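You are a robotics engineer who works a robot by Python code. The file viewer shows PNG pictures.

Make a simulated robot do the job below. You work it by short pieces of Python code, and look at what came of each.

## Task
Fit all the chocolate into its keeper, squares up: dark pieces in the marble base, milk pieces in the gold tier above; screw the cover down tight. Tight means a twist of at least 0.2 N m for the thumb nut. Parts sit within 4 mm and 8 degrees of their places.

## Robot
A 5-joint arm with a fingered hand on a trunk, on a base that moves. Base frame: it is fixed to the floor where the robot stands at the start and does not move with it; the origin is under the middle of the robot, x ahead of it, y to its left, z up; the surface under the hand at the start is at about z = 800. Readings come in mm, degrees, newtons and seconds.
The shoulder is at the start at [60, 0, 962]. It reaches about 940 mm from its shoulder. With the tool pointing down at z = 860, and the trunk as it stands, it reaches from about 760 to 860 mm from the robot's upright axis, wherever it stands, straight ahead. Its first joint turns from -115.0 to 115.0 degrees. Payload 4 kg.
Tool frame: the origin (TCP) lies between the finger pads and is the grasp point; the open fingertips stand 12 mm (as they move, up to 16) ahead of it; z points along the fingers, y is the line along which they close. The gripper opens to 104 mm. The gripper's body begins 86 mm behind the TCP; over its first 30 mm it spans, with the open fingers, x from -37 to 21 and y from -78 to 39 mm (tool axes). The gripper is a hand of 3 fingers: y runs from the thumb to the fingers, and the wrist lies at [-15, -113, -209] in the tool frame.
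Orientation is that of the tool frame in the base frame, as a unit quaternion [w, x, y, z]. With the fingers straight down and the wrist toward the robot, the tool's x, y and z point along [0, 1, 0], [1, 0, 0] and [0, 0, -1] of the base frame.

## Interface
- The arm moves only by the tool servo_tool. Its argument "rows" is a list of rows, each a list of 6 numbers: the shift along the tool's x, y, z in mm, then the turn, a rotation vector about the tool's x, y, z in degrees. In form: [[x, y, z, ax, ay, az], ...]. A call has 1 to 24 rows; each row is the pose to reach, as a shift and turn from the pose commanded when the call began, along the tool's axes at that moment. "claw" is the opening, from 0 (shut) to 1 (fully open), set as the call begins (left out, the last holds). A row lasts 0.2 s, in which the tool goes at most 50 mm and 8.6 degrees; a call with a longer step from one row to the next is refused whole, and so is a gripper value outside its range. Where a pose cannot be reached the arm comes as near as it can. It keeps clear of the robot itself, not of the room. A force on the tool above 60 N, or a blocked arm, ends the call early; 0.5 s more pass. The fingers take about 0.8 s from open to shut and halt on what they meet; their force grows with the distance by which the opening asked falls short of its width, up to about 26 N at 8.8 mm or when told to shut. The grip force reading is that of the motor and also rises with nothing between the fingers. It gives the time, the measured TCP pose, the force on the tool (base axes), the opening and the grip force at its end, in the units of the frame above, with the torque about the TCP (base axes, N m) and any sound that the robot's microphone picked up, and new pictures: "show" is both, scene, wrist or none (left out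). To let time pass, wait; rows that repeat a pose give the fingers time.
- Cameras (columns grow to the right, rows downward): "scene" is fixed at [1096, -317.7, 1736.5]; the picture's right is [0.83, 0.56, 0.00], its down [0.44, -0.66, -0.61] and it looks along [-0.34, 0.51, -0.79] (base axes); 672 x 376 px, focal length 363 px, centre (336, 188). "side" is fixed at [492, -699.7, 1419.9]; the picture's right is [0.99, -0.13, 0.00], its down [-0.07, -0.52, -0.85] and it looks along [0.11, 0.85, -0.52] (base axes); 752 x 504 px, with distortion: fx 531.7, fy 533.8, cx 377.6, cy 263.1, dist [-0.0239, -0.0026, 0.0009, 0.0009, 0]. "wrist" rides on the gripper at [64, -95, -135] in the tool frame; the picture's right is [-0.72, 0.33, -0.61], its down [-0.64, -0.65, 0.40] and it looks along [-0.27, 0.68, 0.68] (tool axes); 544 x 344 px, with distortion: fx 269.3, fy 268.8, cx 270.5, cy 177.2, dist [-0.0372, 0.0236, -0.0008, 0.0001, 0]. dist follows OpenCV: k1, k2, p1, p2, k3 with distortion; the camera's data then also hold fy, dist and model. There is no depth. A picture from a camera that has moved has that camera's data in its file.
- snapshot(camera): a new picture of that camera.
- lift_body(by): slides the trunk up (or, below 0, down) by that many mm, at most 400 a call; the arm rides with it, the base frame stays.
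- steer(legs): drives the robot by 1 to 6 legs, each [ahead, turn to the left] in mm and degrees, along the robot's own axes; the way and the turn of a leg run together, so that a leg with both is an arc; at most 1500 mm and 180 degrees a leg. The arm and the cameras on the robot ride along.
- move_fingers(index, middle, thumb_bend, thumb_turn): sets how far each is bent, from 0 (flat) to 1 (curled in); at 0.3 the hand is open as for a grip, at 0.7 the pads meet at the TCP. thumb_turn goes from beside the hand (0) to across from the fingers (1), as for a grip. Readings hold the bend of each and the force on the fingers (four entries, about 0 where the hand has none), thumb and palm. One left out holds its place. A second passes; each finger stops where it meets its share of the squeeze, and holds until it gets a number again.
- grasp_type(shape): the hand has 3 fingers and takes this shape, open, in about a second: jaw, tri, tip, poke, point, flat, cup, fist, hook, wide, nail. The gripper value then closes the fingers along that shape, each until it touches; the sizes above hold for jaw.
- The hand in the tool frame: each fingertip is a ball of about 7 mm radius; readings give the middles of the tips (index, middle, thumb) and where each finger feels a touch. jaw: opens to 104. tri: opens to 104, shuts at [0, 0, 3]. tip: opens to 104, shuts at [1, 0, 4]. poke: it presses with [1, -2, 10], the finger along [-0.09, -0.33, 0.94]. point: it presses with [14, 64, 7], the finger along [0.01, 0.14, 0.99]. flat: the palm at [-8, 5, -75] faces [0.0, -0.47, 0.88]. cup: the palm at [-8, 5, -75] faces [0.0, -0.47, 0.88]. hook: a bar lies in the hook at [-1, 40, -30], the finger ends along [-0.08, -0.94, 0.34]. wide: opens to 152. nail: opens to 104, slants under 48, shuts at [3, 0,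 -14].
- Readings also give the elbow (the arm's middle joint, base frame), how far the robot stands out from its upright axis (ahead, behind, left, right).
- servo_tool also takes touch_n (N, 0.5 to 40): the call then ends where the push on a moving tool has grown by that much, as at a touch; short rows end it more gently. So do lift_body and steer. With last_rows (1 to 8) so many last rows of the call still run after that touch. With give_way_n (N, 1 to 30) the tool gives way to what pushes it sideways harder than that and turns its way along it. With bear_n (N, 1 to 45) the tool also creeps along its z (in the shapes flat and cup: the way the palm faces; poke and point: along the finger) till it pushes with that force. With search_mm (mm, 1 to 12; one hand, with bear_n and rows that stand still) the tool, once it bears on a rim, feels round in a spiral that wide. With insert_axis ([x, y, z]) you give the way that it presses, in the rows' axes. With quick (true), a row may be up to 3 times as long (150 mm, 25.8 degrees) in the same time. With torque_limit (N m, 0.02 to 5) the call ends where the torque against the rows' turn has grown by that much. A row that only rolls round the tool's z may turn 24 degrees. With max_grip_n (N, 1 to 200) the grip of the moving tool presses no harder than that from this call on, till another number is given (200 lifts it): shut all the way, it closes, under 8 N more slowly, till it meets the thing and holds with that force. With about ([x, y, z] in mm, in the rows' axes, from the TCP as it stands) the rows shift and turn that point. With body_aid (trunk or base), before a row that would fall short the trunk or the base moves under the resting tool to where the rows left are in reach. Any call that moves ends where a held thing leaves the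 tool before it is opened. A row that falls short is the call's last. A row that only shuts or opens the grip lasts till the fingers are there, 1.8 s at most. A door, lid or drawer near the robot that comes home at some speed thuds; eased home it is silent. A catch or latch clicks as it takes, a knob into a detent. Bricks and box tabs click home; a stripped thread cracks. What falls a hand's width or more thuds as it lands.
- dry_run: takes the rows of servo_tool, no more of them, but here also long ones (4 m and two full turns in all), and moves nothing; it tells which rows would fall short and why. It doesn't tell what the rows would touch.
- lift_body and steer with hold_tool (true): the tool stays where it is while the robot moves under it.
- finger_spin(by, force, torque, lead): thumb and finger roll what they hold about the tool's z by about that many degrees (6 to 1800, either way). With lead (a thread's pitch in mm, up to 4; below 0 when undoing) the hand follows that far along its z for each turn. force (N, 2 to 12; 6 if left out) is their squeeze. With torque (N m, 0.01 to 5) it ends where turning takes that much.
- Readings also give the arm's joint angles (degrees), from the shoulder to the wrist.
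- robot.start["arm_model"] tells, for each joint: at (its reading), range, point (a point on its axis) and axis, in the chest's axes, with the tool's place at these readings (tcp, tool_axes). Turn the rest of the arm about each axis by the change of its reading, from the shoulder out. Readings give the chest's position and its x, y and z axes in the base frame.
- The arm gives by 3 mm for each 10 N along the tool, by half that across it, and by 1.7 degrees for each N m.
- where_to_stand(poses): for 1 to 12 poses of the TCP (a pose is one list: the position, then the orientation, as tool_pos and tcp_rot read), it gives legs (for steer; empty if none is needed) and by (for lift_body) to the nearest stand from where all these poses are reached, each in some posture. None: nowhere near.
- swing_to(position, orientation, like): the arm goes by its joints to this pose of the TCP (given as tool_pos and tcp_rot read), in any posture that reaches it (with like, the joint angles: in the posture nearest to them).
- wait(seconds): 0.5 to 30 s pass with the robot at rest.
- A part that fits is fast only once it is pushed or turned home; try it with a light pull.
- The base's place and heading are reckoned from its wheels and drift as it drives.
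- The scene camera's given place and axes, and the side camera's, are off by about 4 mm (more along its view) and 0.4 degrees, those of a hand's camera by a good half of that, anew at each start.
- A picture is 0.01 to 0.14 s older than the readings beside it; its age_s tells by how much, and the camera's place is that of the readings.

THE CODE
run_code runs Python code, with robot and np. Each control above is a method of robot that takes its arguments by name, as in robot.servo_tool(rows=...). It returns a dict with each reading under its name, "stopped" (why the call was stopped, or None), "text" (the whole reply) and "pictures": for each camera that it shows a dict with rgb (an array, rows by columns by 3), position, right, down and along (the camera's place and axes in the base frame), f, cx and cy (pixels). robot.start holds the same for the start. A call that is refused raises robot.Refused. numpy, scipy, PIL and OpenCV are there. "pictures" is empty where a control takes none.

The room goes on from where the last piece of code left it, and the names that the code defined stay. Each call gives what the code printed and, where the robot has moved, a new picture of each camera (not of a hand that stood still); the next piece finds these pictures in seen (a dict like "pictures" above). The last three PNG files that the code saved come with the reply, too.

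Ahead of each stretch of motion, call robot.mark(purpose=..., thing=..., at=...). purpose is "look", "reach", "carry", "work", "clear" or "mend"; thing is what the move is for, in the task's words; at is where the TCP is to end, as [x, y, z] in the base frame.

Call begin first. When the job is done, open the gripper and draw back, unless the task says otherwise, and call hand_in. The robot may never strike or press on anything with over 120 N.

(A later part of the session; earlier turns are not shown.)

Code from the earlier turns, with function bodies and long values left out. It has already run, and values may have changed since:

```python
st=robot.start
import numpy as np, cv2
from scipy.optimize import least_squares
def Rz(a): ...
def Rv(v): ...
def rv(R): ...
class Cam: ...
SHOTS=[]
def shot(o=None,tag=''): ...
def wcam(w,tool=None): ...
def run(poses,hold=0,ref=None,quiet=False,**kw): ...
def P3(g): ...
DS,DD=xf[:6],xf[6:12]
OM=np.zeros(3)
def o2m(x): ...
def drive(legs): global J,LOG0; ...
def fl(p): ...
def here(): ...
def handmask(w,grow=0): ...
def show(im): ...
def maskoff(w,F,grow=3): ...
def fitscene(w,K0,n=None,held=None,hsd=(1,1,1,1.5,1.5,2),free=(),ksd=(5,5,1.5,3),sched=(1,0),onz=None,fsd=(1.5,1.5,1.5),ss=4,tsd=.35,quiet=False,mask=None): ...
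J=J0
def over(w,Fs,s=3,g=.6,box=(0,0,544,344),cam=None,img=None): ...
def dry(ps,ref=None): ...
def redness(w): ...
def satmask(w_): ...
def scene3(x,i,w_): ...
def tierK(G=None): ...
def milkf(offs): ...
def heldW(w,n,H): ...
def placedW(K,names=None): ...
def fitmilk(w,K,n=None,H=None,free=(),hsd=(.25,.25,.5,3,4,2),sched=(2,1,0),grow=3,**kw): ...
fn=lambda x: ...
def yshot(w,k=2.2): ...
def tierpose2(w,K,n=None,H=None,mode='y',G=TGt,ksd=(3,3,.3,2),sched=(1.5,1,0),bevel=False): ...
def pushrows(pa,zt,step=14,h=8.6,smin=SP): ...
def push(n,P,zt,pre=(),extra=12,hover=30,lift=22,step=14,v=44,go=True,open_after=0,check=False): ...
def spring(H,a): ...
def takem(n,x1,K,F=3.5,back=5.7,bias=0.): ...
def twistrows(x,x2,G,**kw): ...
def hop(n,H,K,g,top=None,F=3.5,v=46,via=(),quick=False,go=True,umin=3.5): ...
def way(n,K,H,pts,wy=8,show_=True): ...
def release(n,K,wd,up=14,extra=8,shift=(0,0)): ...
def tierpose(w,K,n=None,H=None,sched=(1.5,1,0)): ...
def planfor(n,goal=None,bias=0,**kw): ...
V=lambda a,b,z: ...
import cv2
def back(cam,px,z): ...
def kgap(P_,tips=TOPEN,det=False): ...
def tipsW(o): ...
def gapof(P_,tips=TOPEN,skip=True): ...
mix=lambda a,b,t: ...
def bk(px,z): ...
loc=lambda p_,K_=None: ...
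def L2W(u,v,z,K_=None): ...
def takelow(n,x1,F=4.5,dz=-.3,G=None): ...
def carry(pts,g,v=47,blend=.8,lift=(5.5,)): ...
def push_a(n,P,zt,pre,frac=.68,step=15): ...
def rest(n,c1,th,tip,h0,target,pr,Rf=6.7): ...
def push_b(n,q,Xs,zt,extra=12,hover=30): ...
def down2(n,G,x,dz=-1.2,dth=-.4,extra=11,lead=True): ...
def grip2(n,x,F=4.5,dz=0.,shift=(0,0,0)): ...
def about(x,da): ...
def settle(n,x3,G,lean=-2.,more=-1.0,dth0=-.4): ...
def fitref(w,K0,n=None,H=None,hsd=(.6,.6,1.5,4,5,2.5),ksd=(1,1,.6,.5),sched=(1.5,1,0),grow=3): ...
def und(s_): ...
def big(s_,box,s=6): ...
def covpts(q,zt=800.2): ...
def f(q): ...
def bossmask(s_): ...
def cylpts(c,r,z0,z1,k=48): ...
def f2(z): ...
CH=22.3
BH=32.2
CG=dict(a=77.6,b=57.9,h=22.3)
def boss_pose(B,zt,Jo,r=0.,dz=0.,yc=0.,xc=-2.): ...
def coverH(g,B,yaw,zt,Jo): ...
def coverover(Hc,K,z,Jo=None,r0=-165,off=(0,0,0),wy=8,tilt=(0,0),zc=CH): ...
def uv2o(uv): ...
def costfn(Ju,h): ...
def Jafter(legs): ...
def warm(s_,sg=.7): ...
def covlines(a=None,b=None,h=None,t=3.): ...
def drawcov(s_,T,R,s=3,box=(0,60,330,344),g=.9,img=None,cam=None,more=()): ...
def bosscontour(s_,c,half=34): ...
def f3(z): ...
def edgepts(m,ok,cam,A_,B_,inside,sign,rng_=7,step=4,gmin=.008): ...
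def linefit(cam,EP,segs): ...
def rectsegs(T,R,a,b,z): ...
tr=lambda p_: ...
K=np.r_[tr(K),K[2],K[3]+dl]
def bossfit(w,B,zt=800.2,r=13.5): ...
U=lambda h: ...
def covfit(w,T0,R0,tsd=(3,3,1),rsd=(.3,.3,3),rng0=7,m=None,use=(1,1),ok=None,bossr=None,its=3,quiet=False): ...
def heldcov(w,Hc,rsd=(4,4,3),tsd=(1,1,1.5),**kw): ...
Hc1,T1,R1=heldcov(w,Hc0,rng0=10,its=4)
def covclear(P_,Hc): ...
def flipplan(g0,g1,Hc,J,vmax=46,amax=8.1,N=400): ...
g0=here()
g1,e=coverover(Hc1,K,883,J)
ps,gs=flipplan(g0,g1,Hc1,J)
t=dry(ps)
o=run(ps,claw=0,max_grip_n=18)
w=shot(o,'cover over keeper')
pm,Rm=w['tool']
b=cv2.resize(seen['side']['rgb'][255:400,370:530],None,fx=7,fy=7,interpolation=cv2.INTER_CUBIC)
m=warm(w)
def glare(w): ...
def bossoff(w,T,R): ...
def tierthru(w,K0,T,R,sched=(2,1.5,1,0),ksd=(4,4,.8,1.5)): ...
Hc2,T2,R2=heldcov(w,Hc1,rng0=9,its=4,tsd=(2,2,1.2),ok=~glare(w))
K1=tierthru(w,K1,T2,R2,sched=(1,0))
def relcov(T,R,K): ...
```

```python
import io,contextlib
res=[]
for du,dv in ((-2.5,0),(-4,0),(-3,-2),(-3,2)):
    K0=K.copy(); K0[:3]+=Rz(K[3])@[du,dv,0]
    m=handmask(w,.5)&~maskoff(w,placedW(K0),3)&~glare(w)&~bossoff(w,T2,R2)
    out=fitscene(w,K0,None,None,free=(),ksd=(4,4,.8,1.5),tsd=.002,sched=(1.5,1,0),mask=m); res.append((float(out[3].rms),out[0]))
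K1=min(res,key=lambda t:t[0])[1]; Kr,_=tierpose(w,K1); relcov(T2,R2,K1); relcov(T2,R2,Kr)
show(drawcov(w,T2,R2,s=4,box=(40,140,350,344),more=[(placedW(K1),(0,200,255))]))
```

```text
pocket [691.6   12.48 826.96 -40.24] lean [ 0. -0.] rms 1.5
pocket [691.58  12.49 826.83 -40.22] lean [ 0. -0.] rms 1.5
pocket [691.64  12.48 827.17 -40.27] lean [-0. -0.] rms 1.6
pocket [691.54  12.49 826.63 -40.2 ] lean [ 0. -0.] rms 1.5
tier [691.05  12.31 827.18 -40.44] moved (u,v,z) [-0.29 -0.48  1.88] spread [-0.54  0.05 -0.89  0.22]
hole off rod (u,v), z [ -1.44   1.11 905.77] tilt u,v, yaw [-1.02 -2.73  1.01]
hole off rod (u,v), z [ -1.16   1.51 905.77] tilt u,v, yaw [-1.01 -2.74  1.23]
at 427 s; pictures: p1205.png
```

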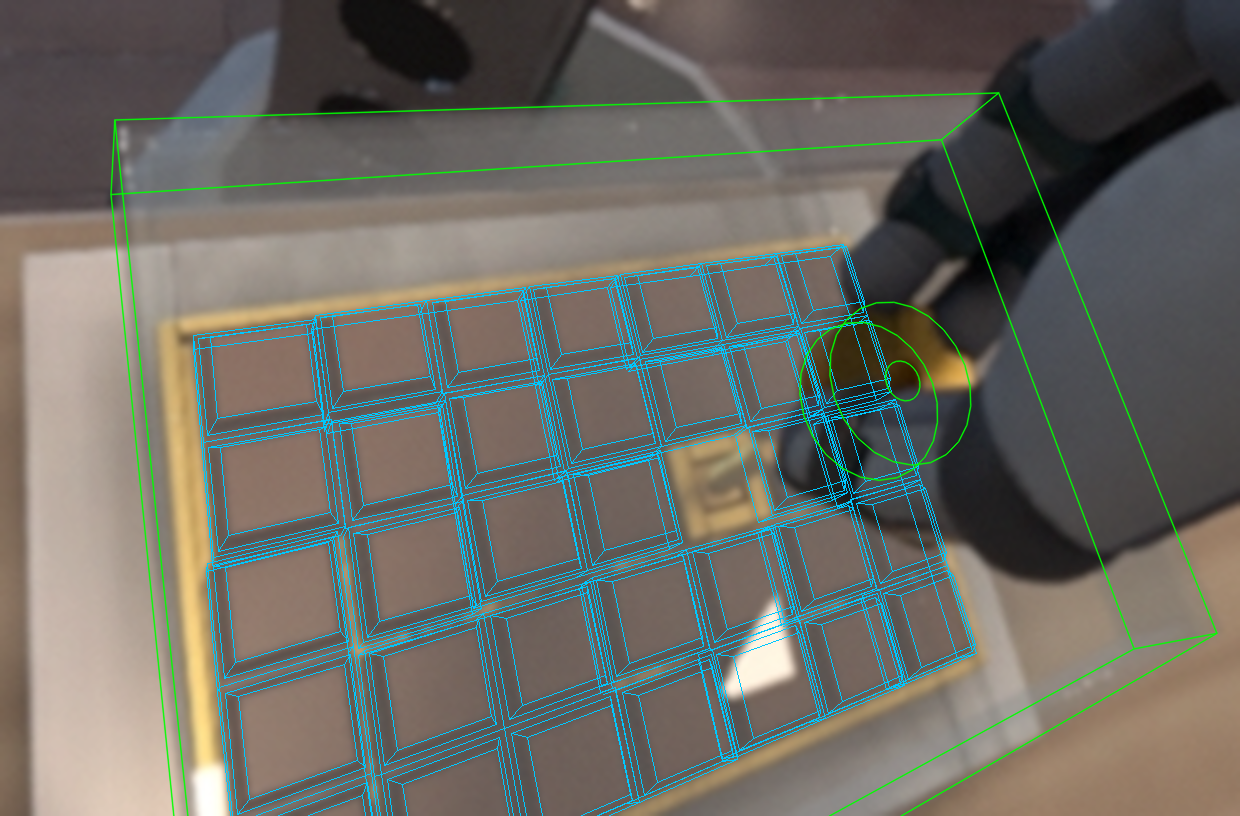

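```python
ZR=869.+(K1[2]-825.9)
g1,e=coverover(Hc2,K1,ZR+4-19.3,zc=CH-3,r0=here()[2]); print(g1,e); p,s,r=here()
mixg=lambda a,b,t,tz:(np.r_[(a[0]+(b[0]-a[0])*t)[:2],a[0][2]+(b[0][2]-a[0][2])*tz],a[1]+(b[1]-a[1])*t,a[2]+(b[2]-a[2])*t)
ps=[P3(mixg((p,s,r),g1,t,tz)) for t,tz in ((.4,.25),(.8,.6),(1,.88),(1,1))]
o=run(ps,claw=0,max_grip_n=18); w=shot(o,'cover over rod')
```

```text
(array([675.10551712,  21.49786548, 890.00249208]), np.float64(217.13025494185973), np.float64(-166.19910188764197)) [-2.  -3.   0.1]
t=428.8 at [674.6  21.7 890. ] rd-cmd [array([ 0.6, -0.4, -0.5]), array([-2.5,  1.1,  0.4])] [ 0.19 -0.06  0.04] F [0.2, -0.3, -1.5] w 15.4 grip 17.4
['touch: [[3.4, 9.2, 4.8], [-10.3, 12.4, 3.5], [-1.8, -13.4, 2.7]]']
at 429 s; pictures: scene, wrist, side
```

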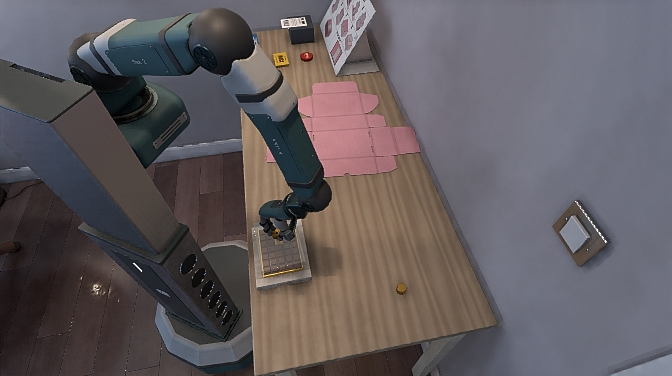

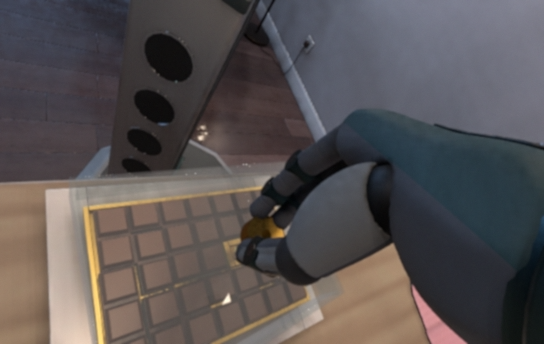

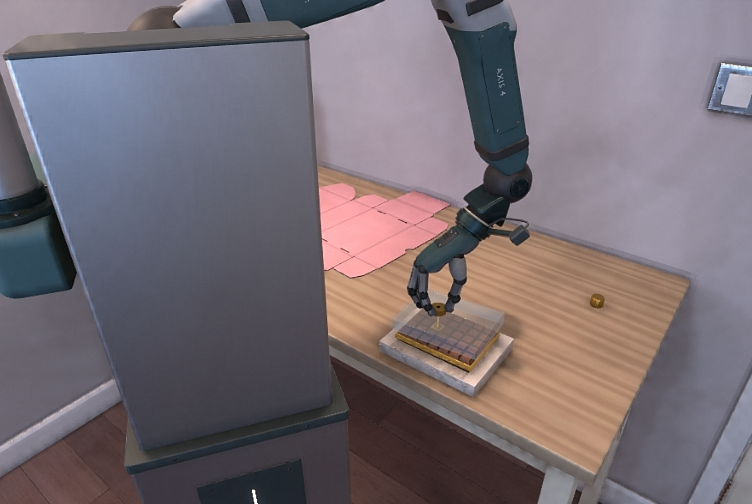

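```python
Hc3,T3,R3=heldcov(w,Hc2,rng0=5,its=3,tsd=(1,1,.8),rsd=(1.5,1.5,2),ok=~glare(w))
K2=tierthru(w,K1,T3,R3,sched=(1,0),ksd=(1.5,1.5,.6,.6)); Kr,_=tierpose(w,K2); relcov(T3,R3,K2); relcov(T3,R3,Kr)
show(drawcov(w,T3,R3,s=4,box=(40,140,350,344),more=[(placedW(K2),(0,200,255))]))
sd=robot.snapshot(camera='side')['pictures']['side']
b=cv2.resize(sd['rgb'][290:345,410:470],None,fx=16,fy=16,interpolation=cv2.INTER_CUBIC); show(b)
b=cv2.resize(sd['rgb'][270:400,370:530],None,fx=7,fy=7,interpolation=cv2.INTER_CUBIC); show(b)
```

```text
cover moved [-7.88 -2.79 -0.81  5.06 -0.46  1.94 13.56] [3, 0, 23, 0] [11, 4, 0, 0] 52 rms 3.70
rim centre [682.3  19.8 854.3] tilt [7.  2.3] yaw 141.8 balls [[11.4, 20.3, 8.7], [25.3, 9.3, 8.3], [-7.6, -4.0, 10.6]]
pocket [691.15  12.38 826.32 -40.34] lean [ 0. -0.] rms 1.6
tier [690.66  12.39 827.21 -40.45] moved (u,v,z) [-0.38 -0.31  1.91] spread [-0.27  0.03 -0.34  0.13]
hole off rod (u,v), z [  7.59   2.23 873.48] tilt u,v, yaw [-6.93 -2.43  2.01]
hole off rod (u,v), z [  7.97   2.52 873.48] tilt u,v, yaw [-6.93 -2.44  2.12]
at 429 s; pictures: p1206.png, p1207.png, p1208.png
```

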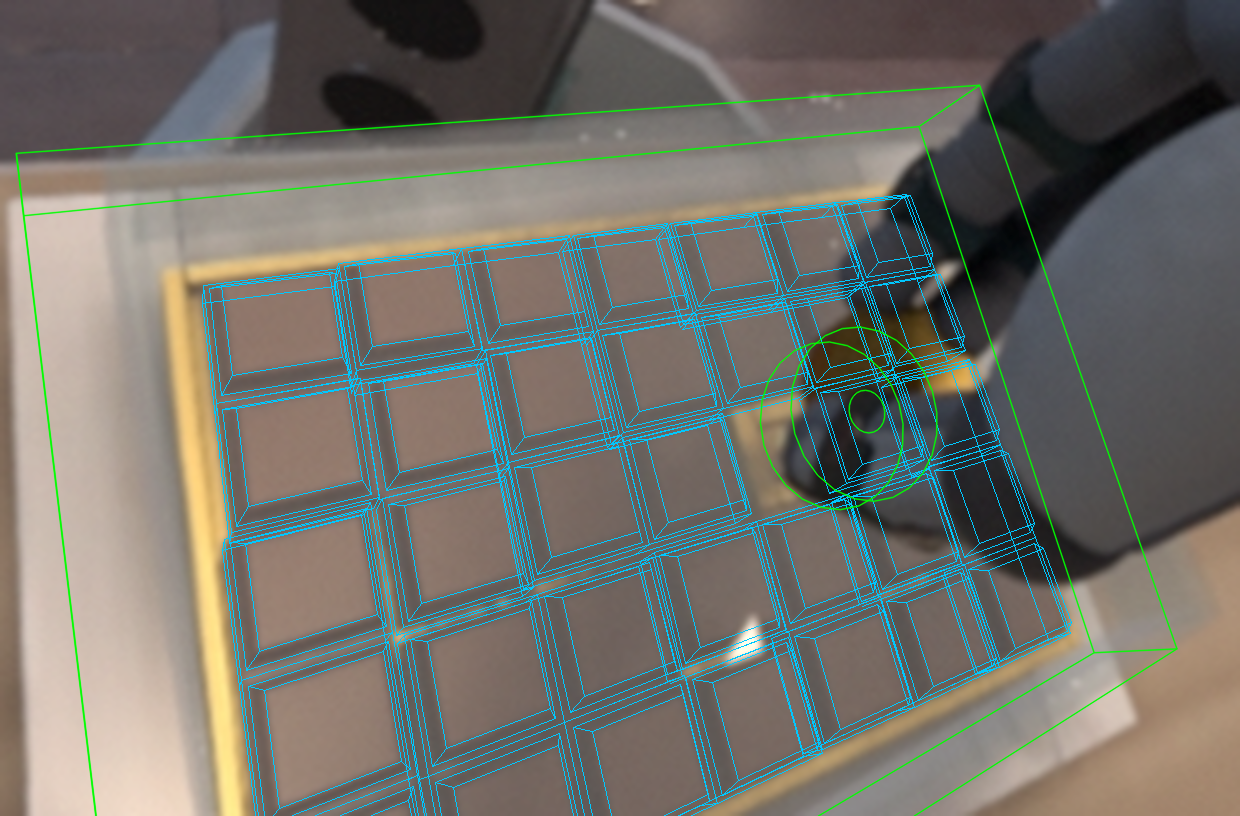

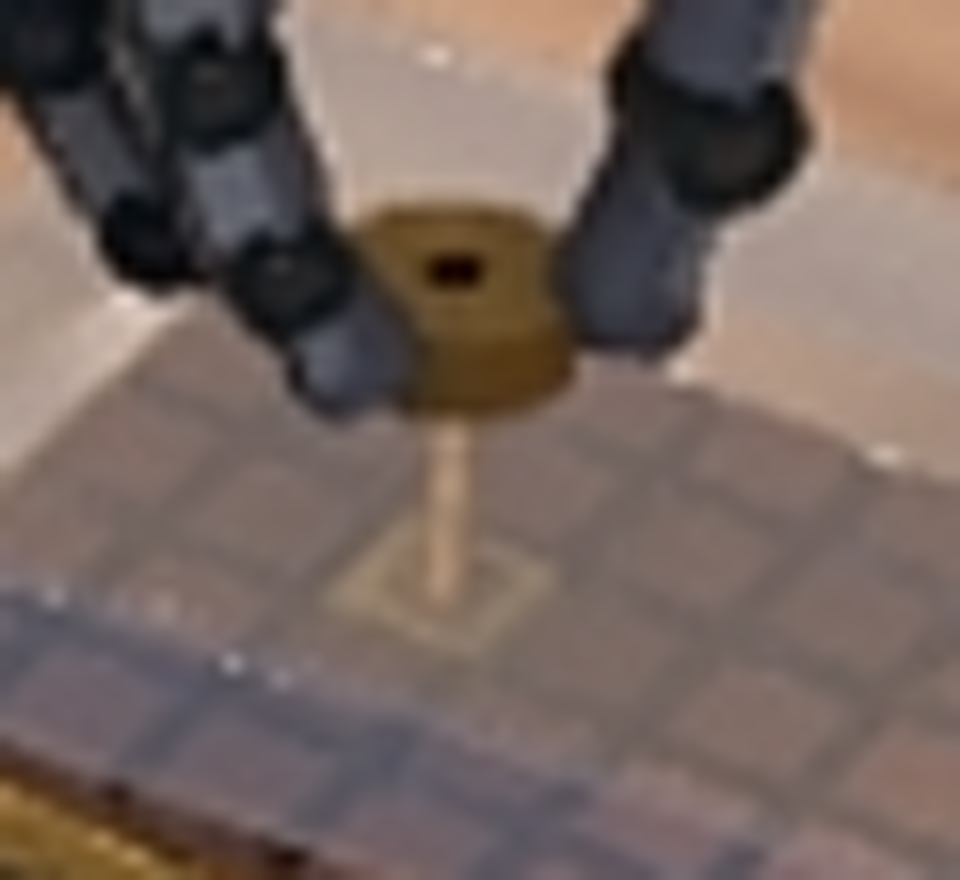

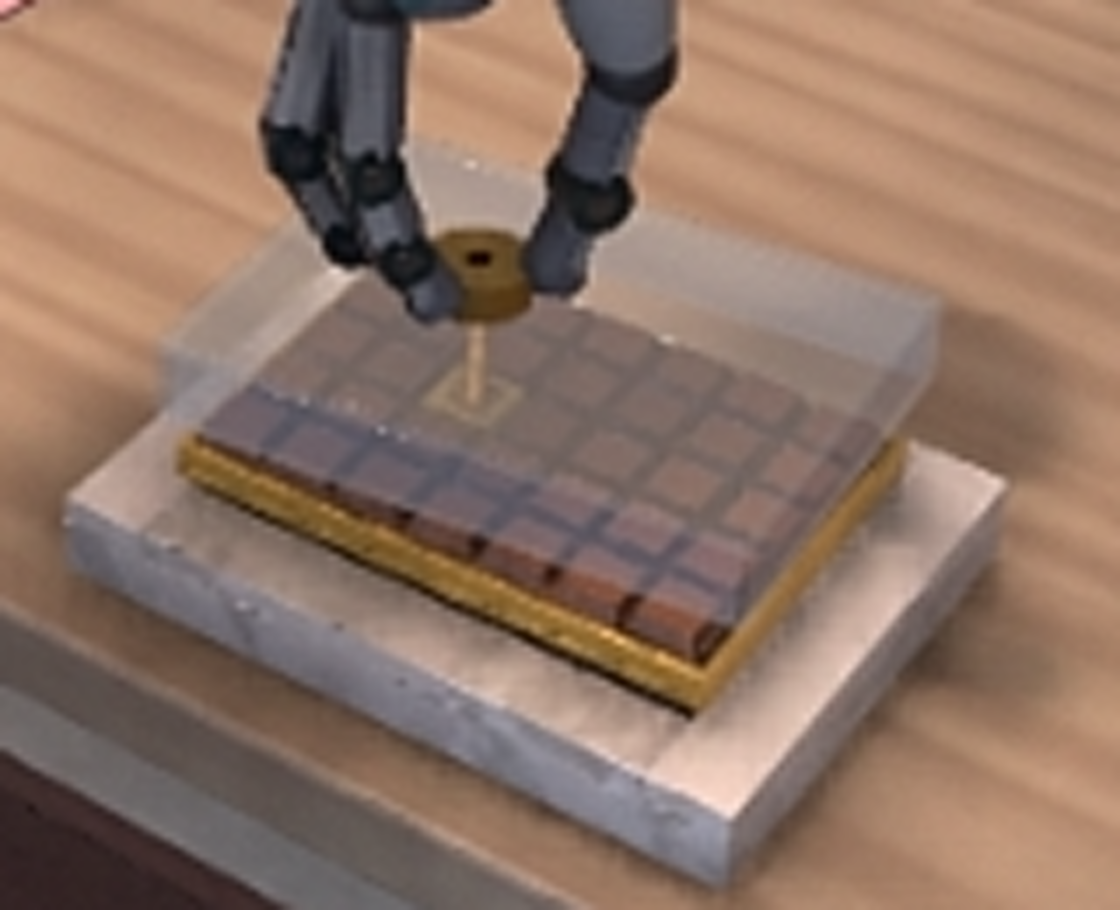

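```python
def bosscontour(s_,c,half=34):
    m=warm(s_,.5); x_,y_=int(c[0]),int(c[1]); x0_,y0_=max(x_-half,0),max(y_-half,0); sub=cv2.resize(m[y0_:y_+half,x0_:x_+half],None,fx=4,fy=4,interpolation=cv2.INTER_CUBIC)
    th=.30; cs=cv2.findContours((sub>th).astype(np.uint8),cv2.RETR_EXTERNAL,cv2.CHAIN_APPROX_NONE)[0]; cc=max(cs,key=cv2.contourArea)[:,0]
    return (cc+.5)/4-.5+[x0_,y0_]
pm,Rm=w['tool']; T3,R3=pm+Rm@Hc2[0],Rm@Hc2[1]
K2=tierthru(w,K1,T3,R3,sched=(1,0),ksd=(1.5,1.5,.6,.6)); relcov(T3,R3,K2)
print(np.percentile(warm(w)[215:235,245:280],[10,50,90]))
a=drawcov(SHOTS[-2],SHOTS[-2]['tool'][0]+SHOTS[-2]['tool'][1]@Hc2[0],SHOTS[-2]['tool'][1]@Hc2[1],s=10,box=(230,205,295,270),g=.7); b=drawcov(w,T3,R3,s=10,box=(230,205,295,270),g=.7); show(np.hstack([a,b]))
show(drawcov(w,T3,R3,s=4,box=(40,140,350,344)))
# side camera: hole's top against the rod's axis
cs=Cam(dict(sd)).moved(DD); Km=np.r_[o2m(K2[[0,1,3]])[:2],K2[2],K2[3]-OM[2]]
rod=Km[:3]+Rz(Km[3])@[-20,0,0]; px=lambda q:np.array([410+q[0]/16-.5,290+q[1]/16-.5])
ur=cs.uv(np.array([np.r_[rod[:2],K2[2]+18.5],np.r_[rod[:2],K2[2]+33]]))[:,:2]; print('model hub top',ur[0],'seen',px((442,588)))
d0=px((442,588))-ur[0]; hz=(T3+R3@[0,0,BH])[2]
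q=least_squares(lambda q:cs.uv(np.array([[q[0],q[1],hz]]))[0,:2]+d0-px((455,270)),rod[:2]).x; print('hole top off rod by side camera',(Rz(-Km[3])[:2,:2]@(q-rod[:2])).round(2),'by hand camera',(Rz(-K2[3])@(T3+R3@[0,0,BH]-np.r_[K2[:2],0])+[20,0,0]).round(2))
```

```text
pocket [691.15  12.37 826.32 -40.34] lean [ 0. -0.] rms 1.6
hole off rod (u,v), z [ -0.26   0.2  873.92] tilt u,v, yaw [-1.82 -2.92  0.2 ]
[0.05018284 0.35147373 0.39464752]
model hub top [436.1133116  325.66545302] seen [437.125 326.25 ]
hole top off rod by side camera [-1.21  0.27] by hand camera [ -0.92   0.61 886.8 ]
at 429 s; pictures: p1209.png, p1210.png
```

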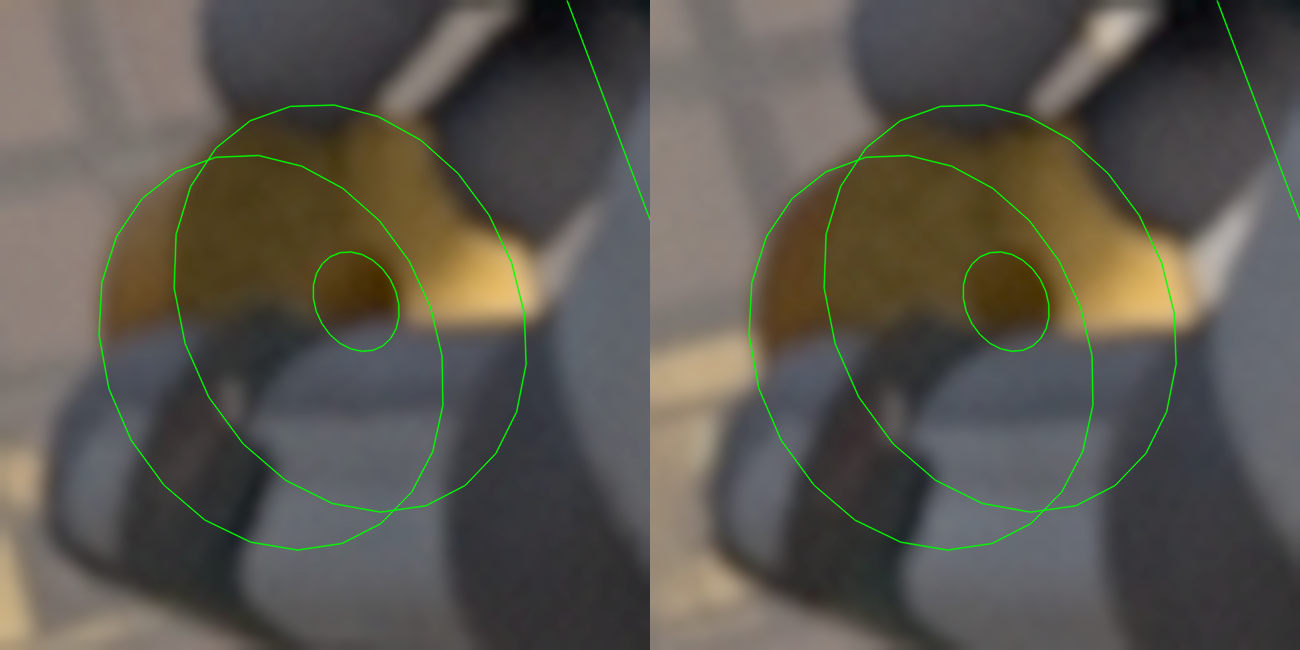

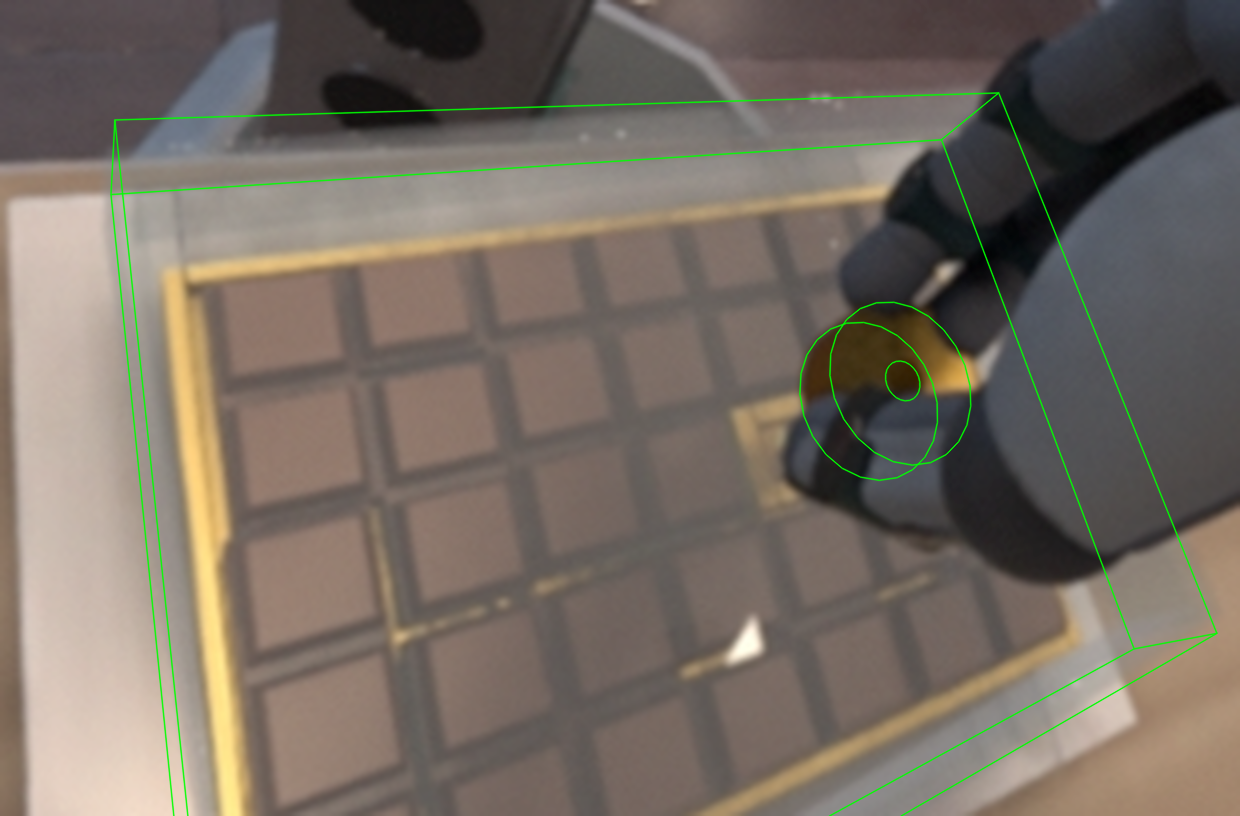

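```python
Hc3,T3,R3=heldcov(w,Hc2,rng0=4,its=3,tsd=(.6,.6,.4),rsd=(.7,.7,2),ok=~glare(w)); relcov(T3,R3,K2)
g_=und(w).astype(np.float32).mean(-1); hp=cv2.GaussianBlur(g_,(0,0),.7)-cv2.GaussianBlur(g_,(0,0),5)
im=np.repeat((np.clip(cv2.resize(hp[140:,40:350],None,fx=4,fy=4,interpolation=cv2.INTER_CUBIC)/16+.5,0,1)*255).astype(np.uint8)[...,None],3,2)
show(drawcov(w,T3,R3,s=4,box=(40,140,350,344),img=im))
# the cover's edges in the side camera
ms=cv2.GaussianBlur(sd['rgb'].astype(np.float32),(0,0),.6); ms=(ms[...,0]-ms[...,2])/(ms.sum(-1)+1)
Tm=np.r_[o2m(np.r_[T3[:2],0])[:2],T3[2]]; Rm_=Rz(-OM[2])@R3
class Sh:
    def uv(s,P): U=cs.uv(P).copy(); U[:,:2]+=d0; return U
im=np.repeat((np.clip((cv2.resize(ms[270:400,370:530],None,fx=7,fy=7,interpolation=cv2.INTER_CUBIC)+.05)/.25,0,1)*255).astype(np.uint8)[...,None],3,2)
show(drawcov(None,Tm,Rm_,s=7,box=(370,270,530,400),img=im,cam=Sh()))
```

```text
cover moved [ 0.32 -1.31 -0.13  1.27  0.23  3.49 13.5 ] [7, 3, 17, 1] [8, 1, 18, 3] 29 rms 3.30
rim centre [676.5  25.2 854.5] tilt [3.3 3. ] yaw 143.4 balls [[3.6, 18.7, 9.5], [17.3, 7.5, 8.6], [-16.1, -5.1, 9.5]]
hole off rod (u,v), z [ -0.53   1.31 873.74] tilt u,v, yaw [-3.18 -3.09  3.66]
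at 429 s; pictures: p1211.png, p1212.png
```

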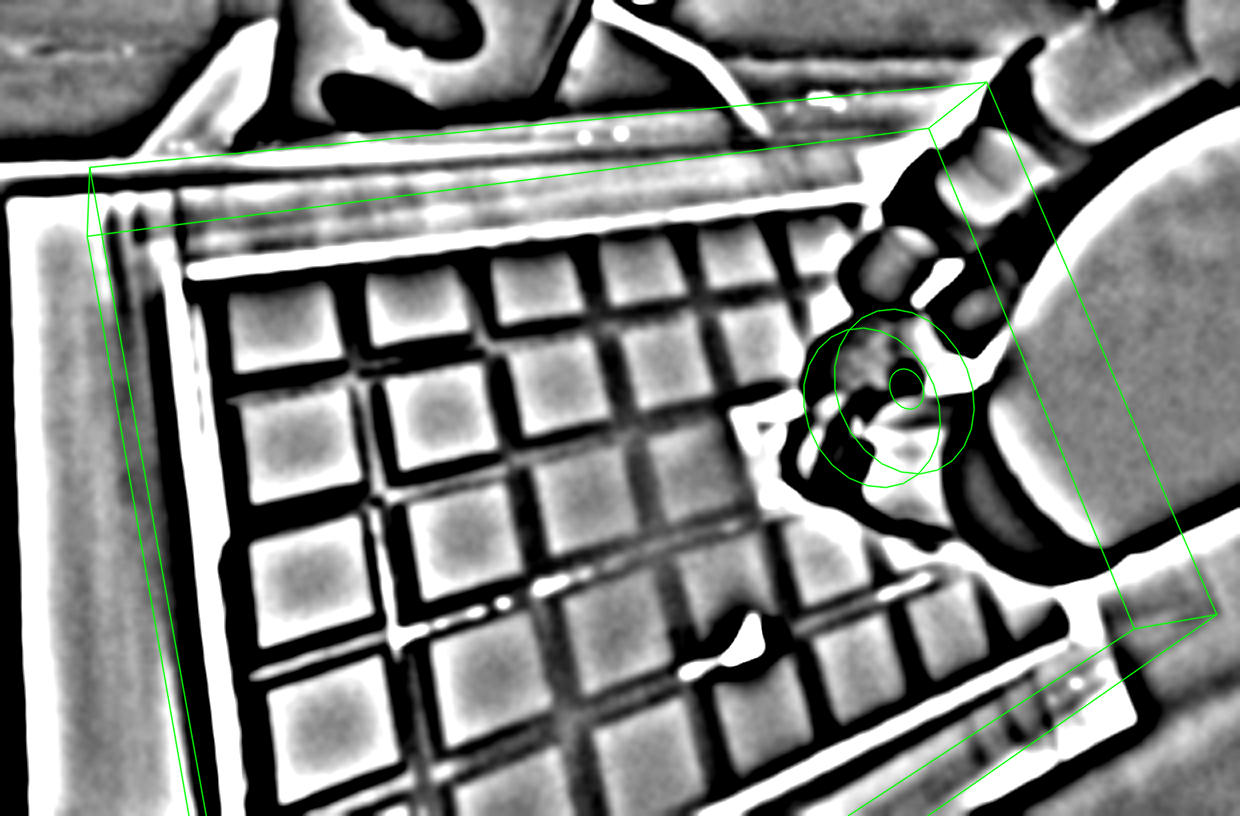

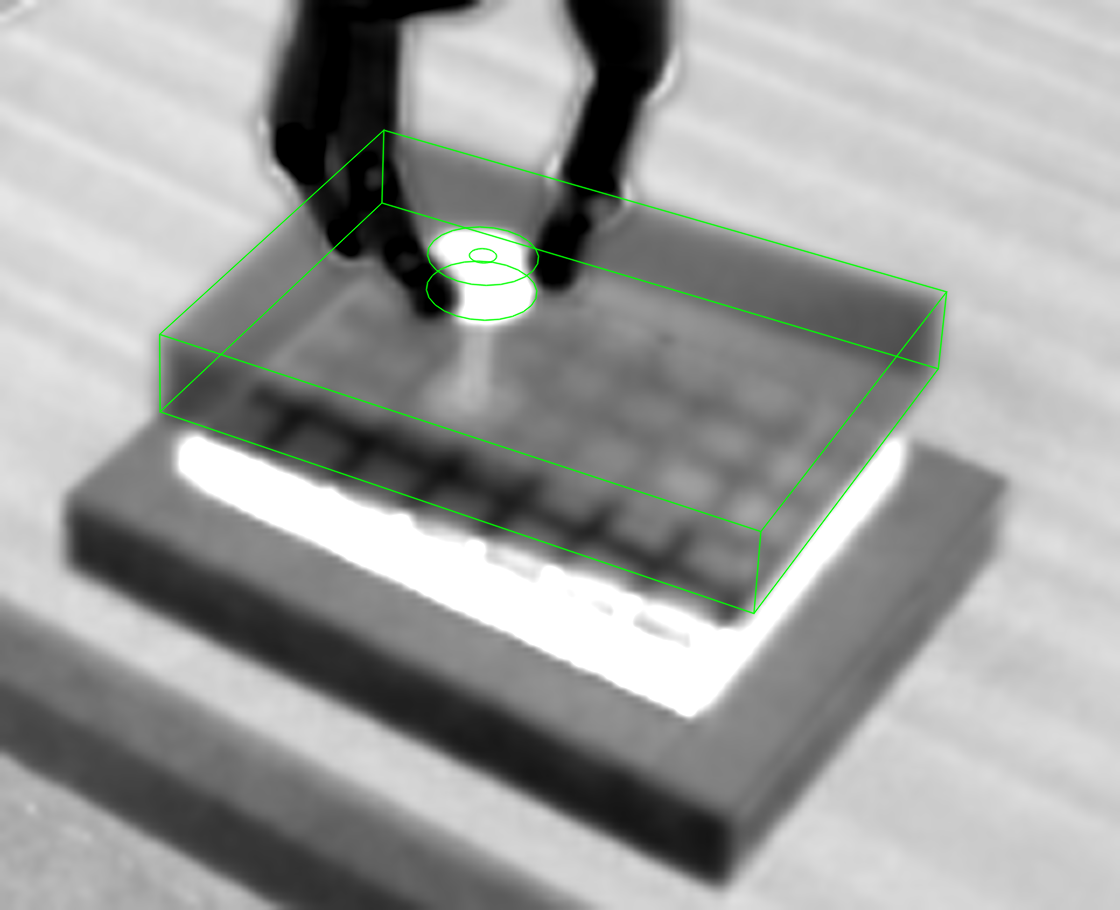

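```python
T3,R3=pm+Rm@Hc2[0],Rm@Hc2[1]; Tm=np.r_[o2m(np.r_[T3[:2],0])[:2],T3[2]]; Rm_=Rz(-OM[2])@R3
im=np.repeat((np.clip((cv2.resize(ms[270:400,370:530],None,fx=7,fy=7,interpolation=cv2.INTER_CUBIC)+.0)/.2,0,1)*255).astype(np.uint8)[...,None],3,2)
show(drawcov(None,Tm,Rm_,s=7,box=(370,270,530,400),img=im,cam=Sh()))
a=np.array(over(w,[],7,g=1.,box=(50,160,130,344))).astype(float); a=np.clip((a-70)/130*255,0,255).astype(np.uint8)
b=np.array(over(w,[],7,g=1.,box=(225,160,355,344))).astype(float); b=np.clip((b-60)/120*255,0,255).astype(np.uint8)
show(np.hstack([drawcov(w,T3,R3,s=7,box=(50,160,130,344),img=a),drawcov(w,T3,R3,s=7,box=(225,160,355,344),img=b)]))
```

```text
at 429 s; pictures: p1213.png, p1214.png
```

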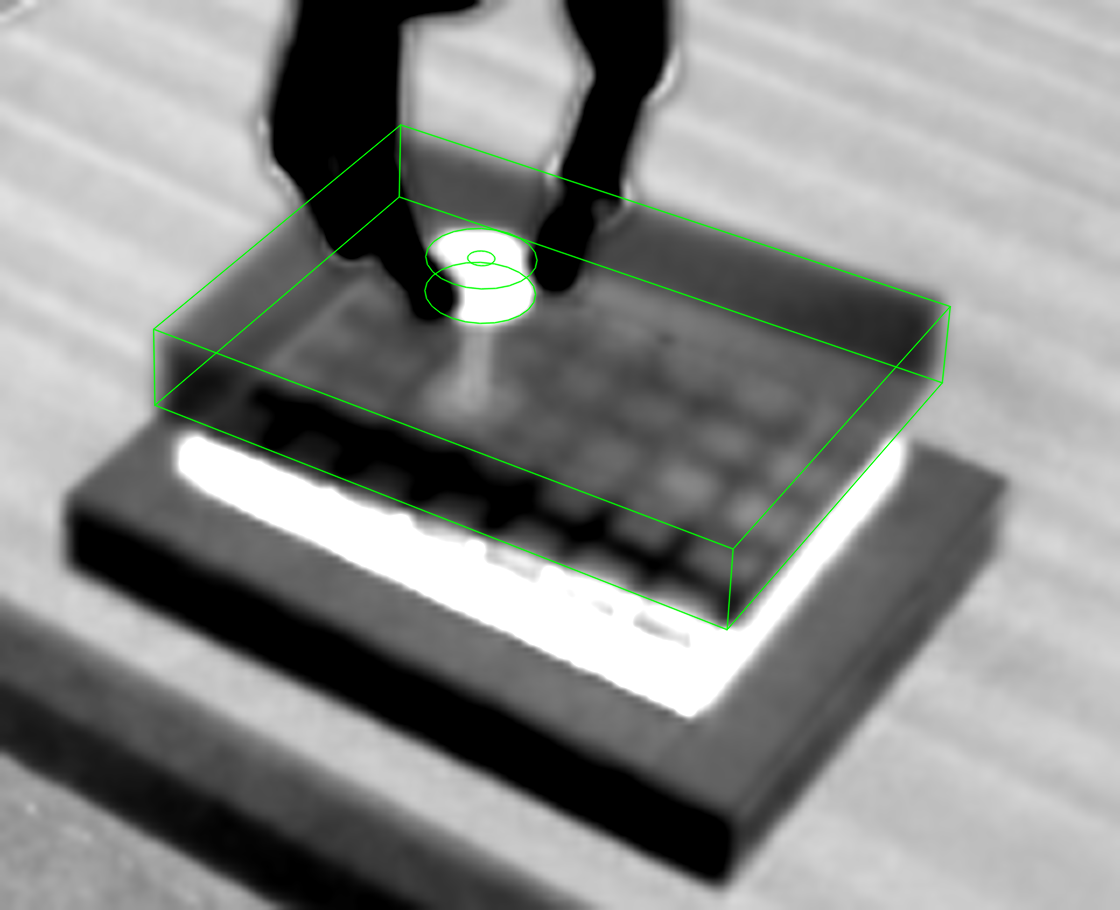

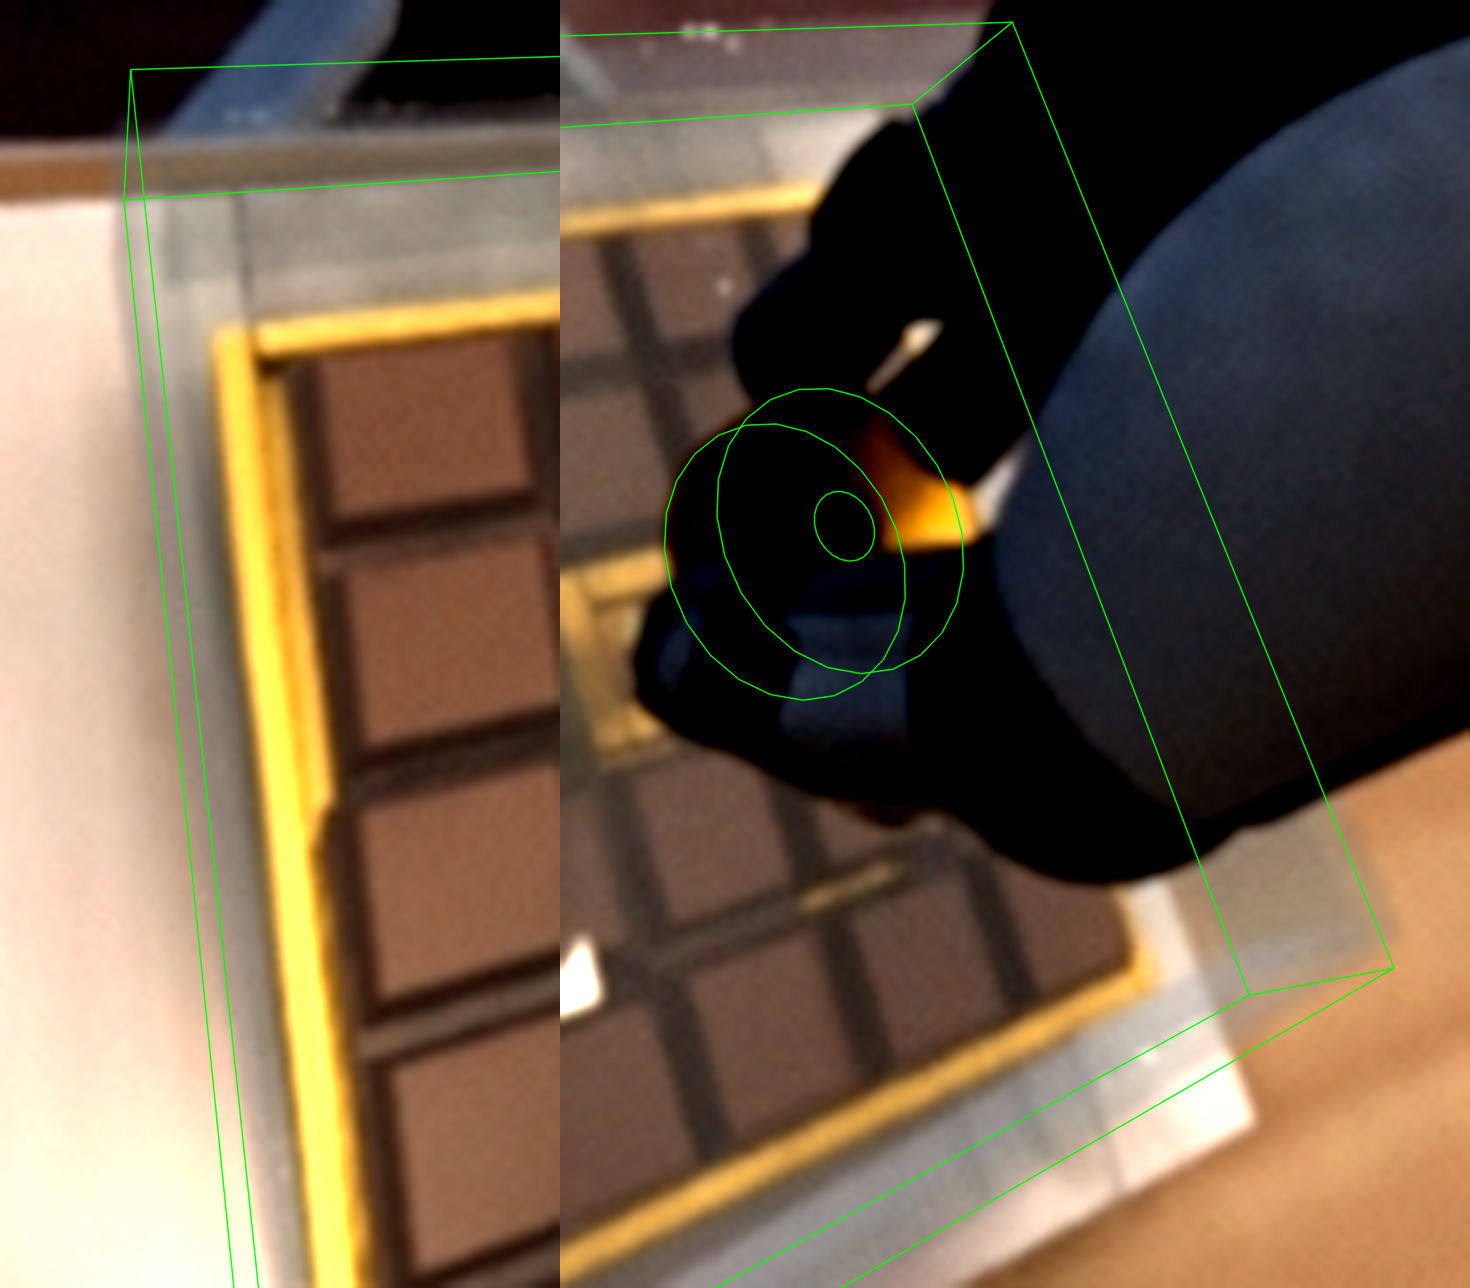

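```python
cam=wcam(w)
wa=lambda q:np.array([50+q[0]/7-.5,160+q[1]/7-.5]); wb=lambda q:np.array([225+(q[0]-560)/7-.5,160+q[1]/7-.5]); sa=lambda q:np.array([370+q[0]/7-.5,270+q[1]/7-.5])
a_,b_=CG['a'],CG['b']; Cn=lambda sx,sy,z:np.array([sx*a_-20,sy*b_,z])
for nm,P_ in (('(-,+,0)',Cn(-1,1,0)),('(+,-,h)',Cn(1,-1,CH))): print(nm,cam.uv((T3+R3@P_)[None])[0,:2])
print(wa((113,250)),wb((1400,935)))
def ldist(cam_,A_,B_,u):
    p0,p1=cam_.uv(np.array([A_,B_]))[:,:2]; d=(p1-p0)/np.linalg.norm(p1-p0); return (u-p0)@[-d[1],d[0]]
def pose(z):
    R=R3@Rv(z[3:6]); return T3+R3@(np.array([0,0,28.])+z[:3])-R@[0,0,28.],R
tom=lambda P_:np.r_[o2m(np.r_[P_[:2],0])[:2],P_[2]]
h0=cam.uv((T3+R3@[0,0,BH])[None])[0,:2]+[.6,0]
def f(z):
    T,R=pose(z); W=lambda *a:T+R@Cn(*a); S=lambda *a:Sh().uv(tom(W(*a))[None])[0,:2]
    return np.r_[cam.uv(W(-1,1,0)[None])[0,:2]-wa((111,250)),cam.uv(W(1,-1,CH)[None])[0,:2]-wb((1400,935)),
      ldist(cam,W(1,-1,CH),W(1,1,CH),wb((1338,803))),ldist(cam,W(1,-1,CH),W(-1,-1,CH),wb((1230,1045))),ldist(cam,W(1,1,CH),W(-1,1,CH),wb((900,14))),ldist(cam,W(1,1,CH),W(-1,1,CH),wa((400,85))),
      (cam.uv((T+R@[0,0,BH])[None])[0,:2]-h0)*2,(S(-1,-1,CH)-sa((941,301)))*1.2,(S(1,1,CH)-sa((161,346)))*1.2,(S(-1,1,0)-sa((740,628)))*.6,(Sh().uv(tom(T+R@[0,0,BH])[None])[0,:2]-px((455,270)))*2,z[:3]/[1,1,.6],z[3:6]/[2,2,5]]
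R_=least_squares(f,np.zeros(6)); print(R_.x.round(2),R_.fun.round(1),np.sqrt(np.diag(np.linalg.inv(R_.jac.T@R_.jac))).round(2)*.7)
T4,R4=pose(R_.x); Hc4=(Rm.T@(T4-pm),Rm.T@R4); relcov(T4,R4,K2)
```

```text
(-,+,0) [ 67.13819272 188.01998   ]
(+,-,h) [343.59702209 297.7297537 ]
[ 65.64285714 195.21428571] [344.5        293.07142857]
[ 0.64  0.14 -0.32 -0.23  0.    2.04] [-0.7 -1.  -0.1  0.4 -0.3  0.2  0.3  1.5 -0.3 -0.5  0.7 -0.8 -1.3 -1.6 -0.1 -0.2 -0.2  0.1  0.6  0.1 -0.5 -0.1  0.   0.4] [0.231 0.168 0.245 0.399 0.301 0.182]
hole off rod (u,v), z [ -0.88   0.09 873.58] tilt u,v, yaw [-1.64 -2.89  2.24]
at 429 s; pictures: none, as the robot has not moved
```

```python
ZR=869.+(K2[2]-825.9); r0=here()[2]
def cg(zc,off,K_=None,Hc=None): return coverover(Hc4 if Hc is None else Hc,K2 if K_ is None else K_,zc-19.3,zc=CH-3,r0=r0,off=off,tilt=(-1,0))
gs=[cg(ZR+2.8,(.1,0,.3)),cg(ZR-1,(.15,0,.1)),cg(ZR-6,(.3,-.1,0)),cg(ZR-11,(.45,-.1,-.2)),cg(ZR-16,(.45,-.1,-.4)),cg(ZR-20,(.45,-.1,-.4))]; print(gs[0],gs[-1])
robot.mark(purpose='carry',thing='cover',at=fl(gs[-1][0][0]))
o=run([P3(g[0]) for g in gs],claw=0,max_grip_n=18,touch_n=5); w=shot(o,'cover on rod'); print(st['finger forces'],st['fingertips'],st['force'],st['torque'])
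sd=robot.snapshot(camera='side')['pictures']['side']
b=cv2.resize(sd['rgb'][270:400,370:530],None,fx=7,fy=7,interpolation=cv2.INTER_CUBIC); show(b)
```

```text
((array([675.29118385,  21.57353867, 888.75811868]), np.float64(217.91548267932814), np.float64(-163.49271185199513)), array([-2.5, -3.8,  0.1])) ((array([675.37713042,  21.43205971, 865.98804053]), np.float64(217.80307060111147), np.float64(-162.55358968225283)), array([-2.8, -4.3,  0.1]))
t=430.3 at [674.8  21.2 866.1] rd-cmd [array([-0.2, -2.1,  0.3]), array([-2.5,  0.7,  0.3])] [ 0.03  0.04 -0.11] F [0.0, -1.4, 0.0] w 15.4 grip 18.0
['touch: [[4.3, 9.8, 3.9], [-11.2, 12.0, 5.7], [-2.3, -12.5, 2.9]]']
[9.0, 12.0, 0.1, 0.0, 17.8, 0.0] [[5.7, 12.9, 3.6], [-11.7, 16.1, 3.3], [0.1, -17.5, 3.5]] [0.0, -1.4, 0.0] [0.05, 0.05, 0.02]
at 430 s; pictures: scene, wrist, side, p1215.png
```

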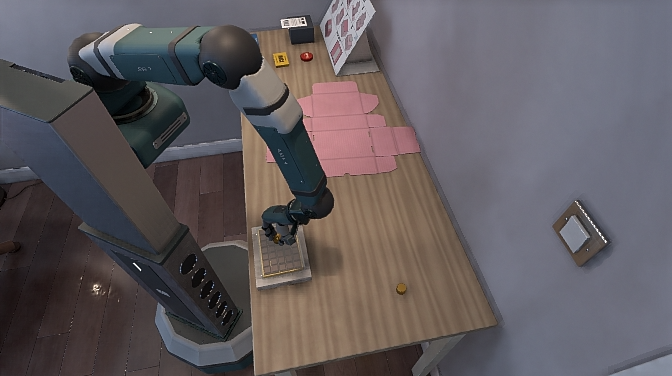

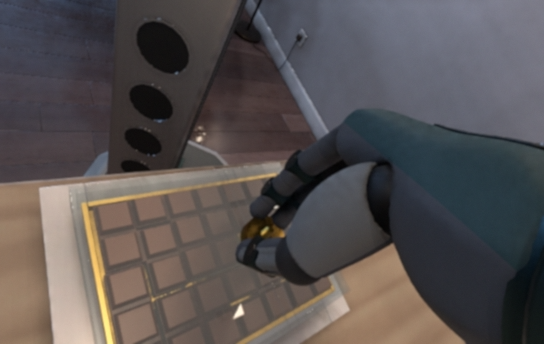

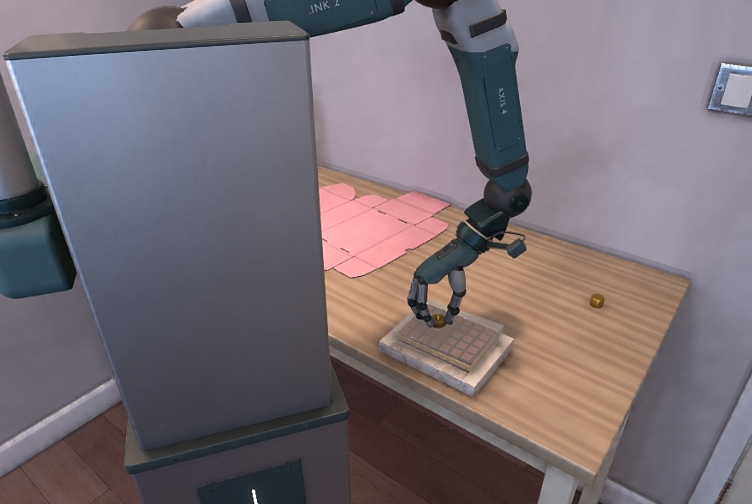

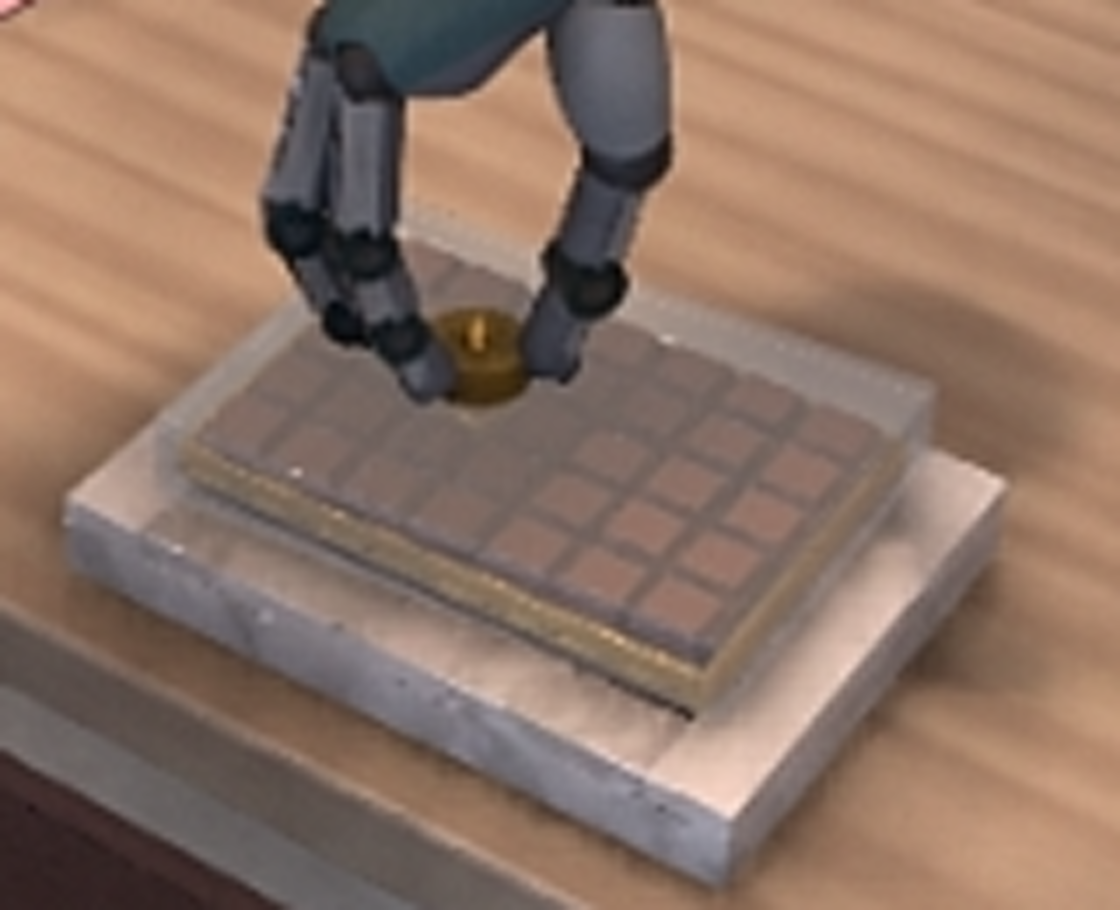

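```python
p,s,r=here()
o=run([P3((p+[0,0,-h],s,r)) for h in (2,4,5.5)],claw=0,max_grip_n=18,touch_n=7); w=shot(o,'cover seated'); print(st['finger forces'],st['force'],st['torque'])
sd=robot.snapshot(camera='side')['pictures']['side']
b=cv2.resize(sd['rgb'][270:400,370:530],None,fx=7,fy=7,interpolation=cv2.INTER_CUBIC); show(b)
show(np.array(over(w,[],4,g=.9,box=(40,140,360,344))))
```

```text
STOP: stopped in row 3: the force on the tool changed by as much as was asked; the commanded pose now lies on the row's line, as far along as the tool got
t=431.6 at [675.   20.3 865.2] rd-cmd [array([ 1.9, -2.5,  5.1]), array([-1.6,  0.7,  4.1])] [ 0.23  0.1  -0.2 ] F [0.1, -1.0, 3.9] w 15.0 grip 18.1
['touch: [[2.6, 8.7, 4.8], [-12.5, 12.8, 6.7], [-2.0, -13.2, 4.0]]', "stopped in row 3: the force on the tool changed by as much as was asked; the commanded pose now lies on the row's line, as far along as the tool got"]
[8.2, 16.9, 0.1, 0.1, 17.0, 0.0] [0.1, -1.0, 3.9] [0.1, 0.09, -0.02]
at 432 s; pictures: scene, wrist, side, p1216.png, p1217.png
```

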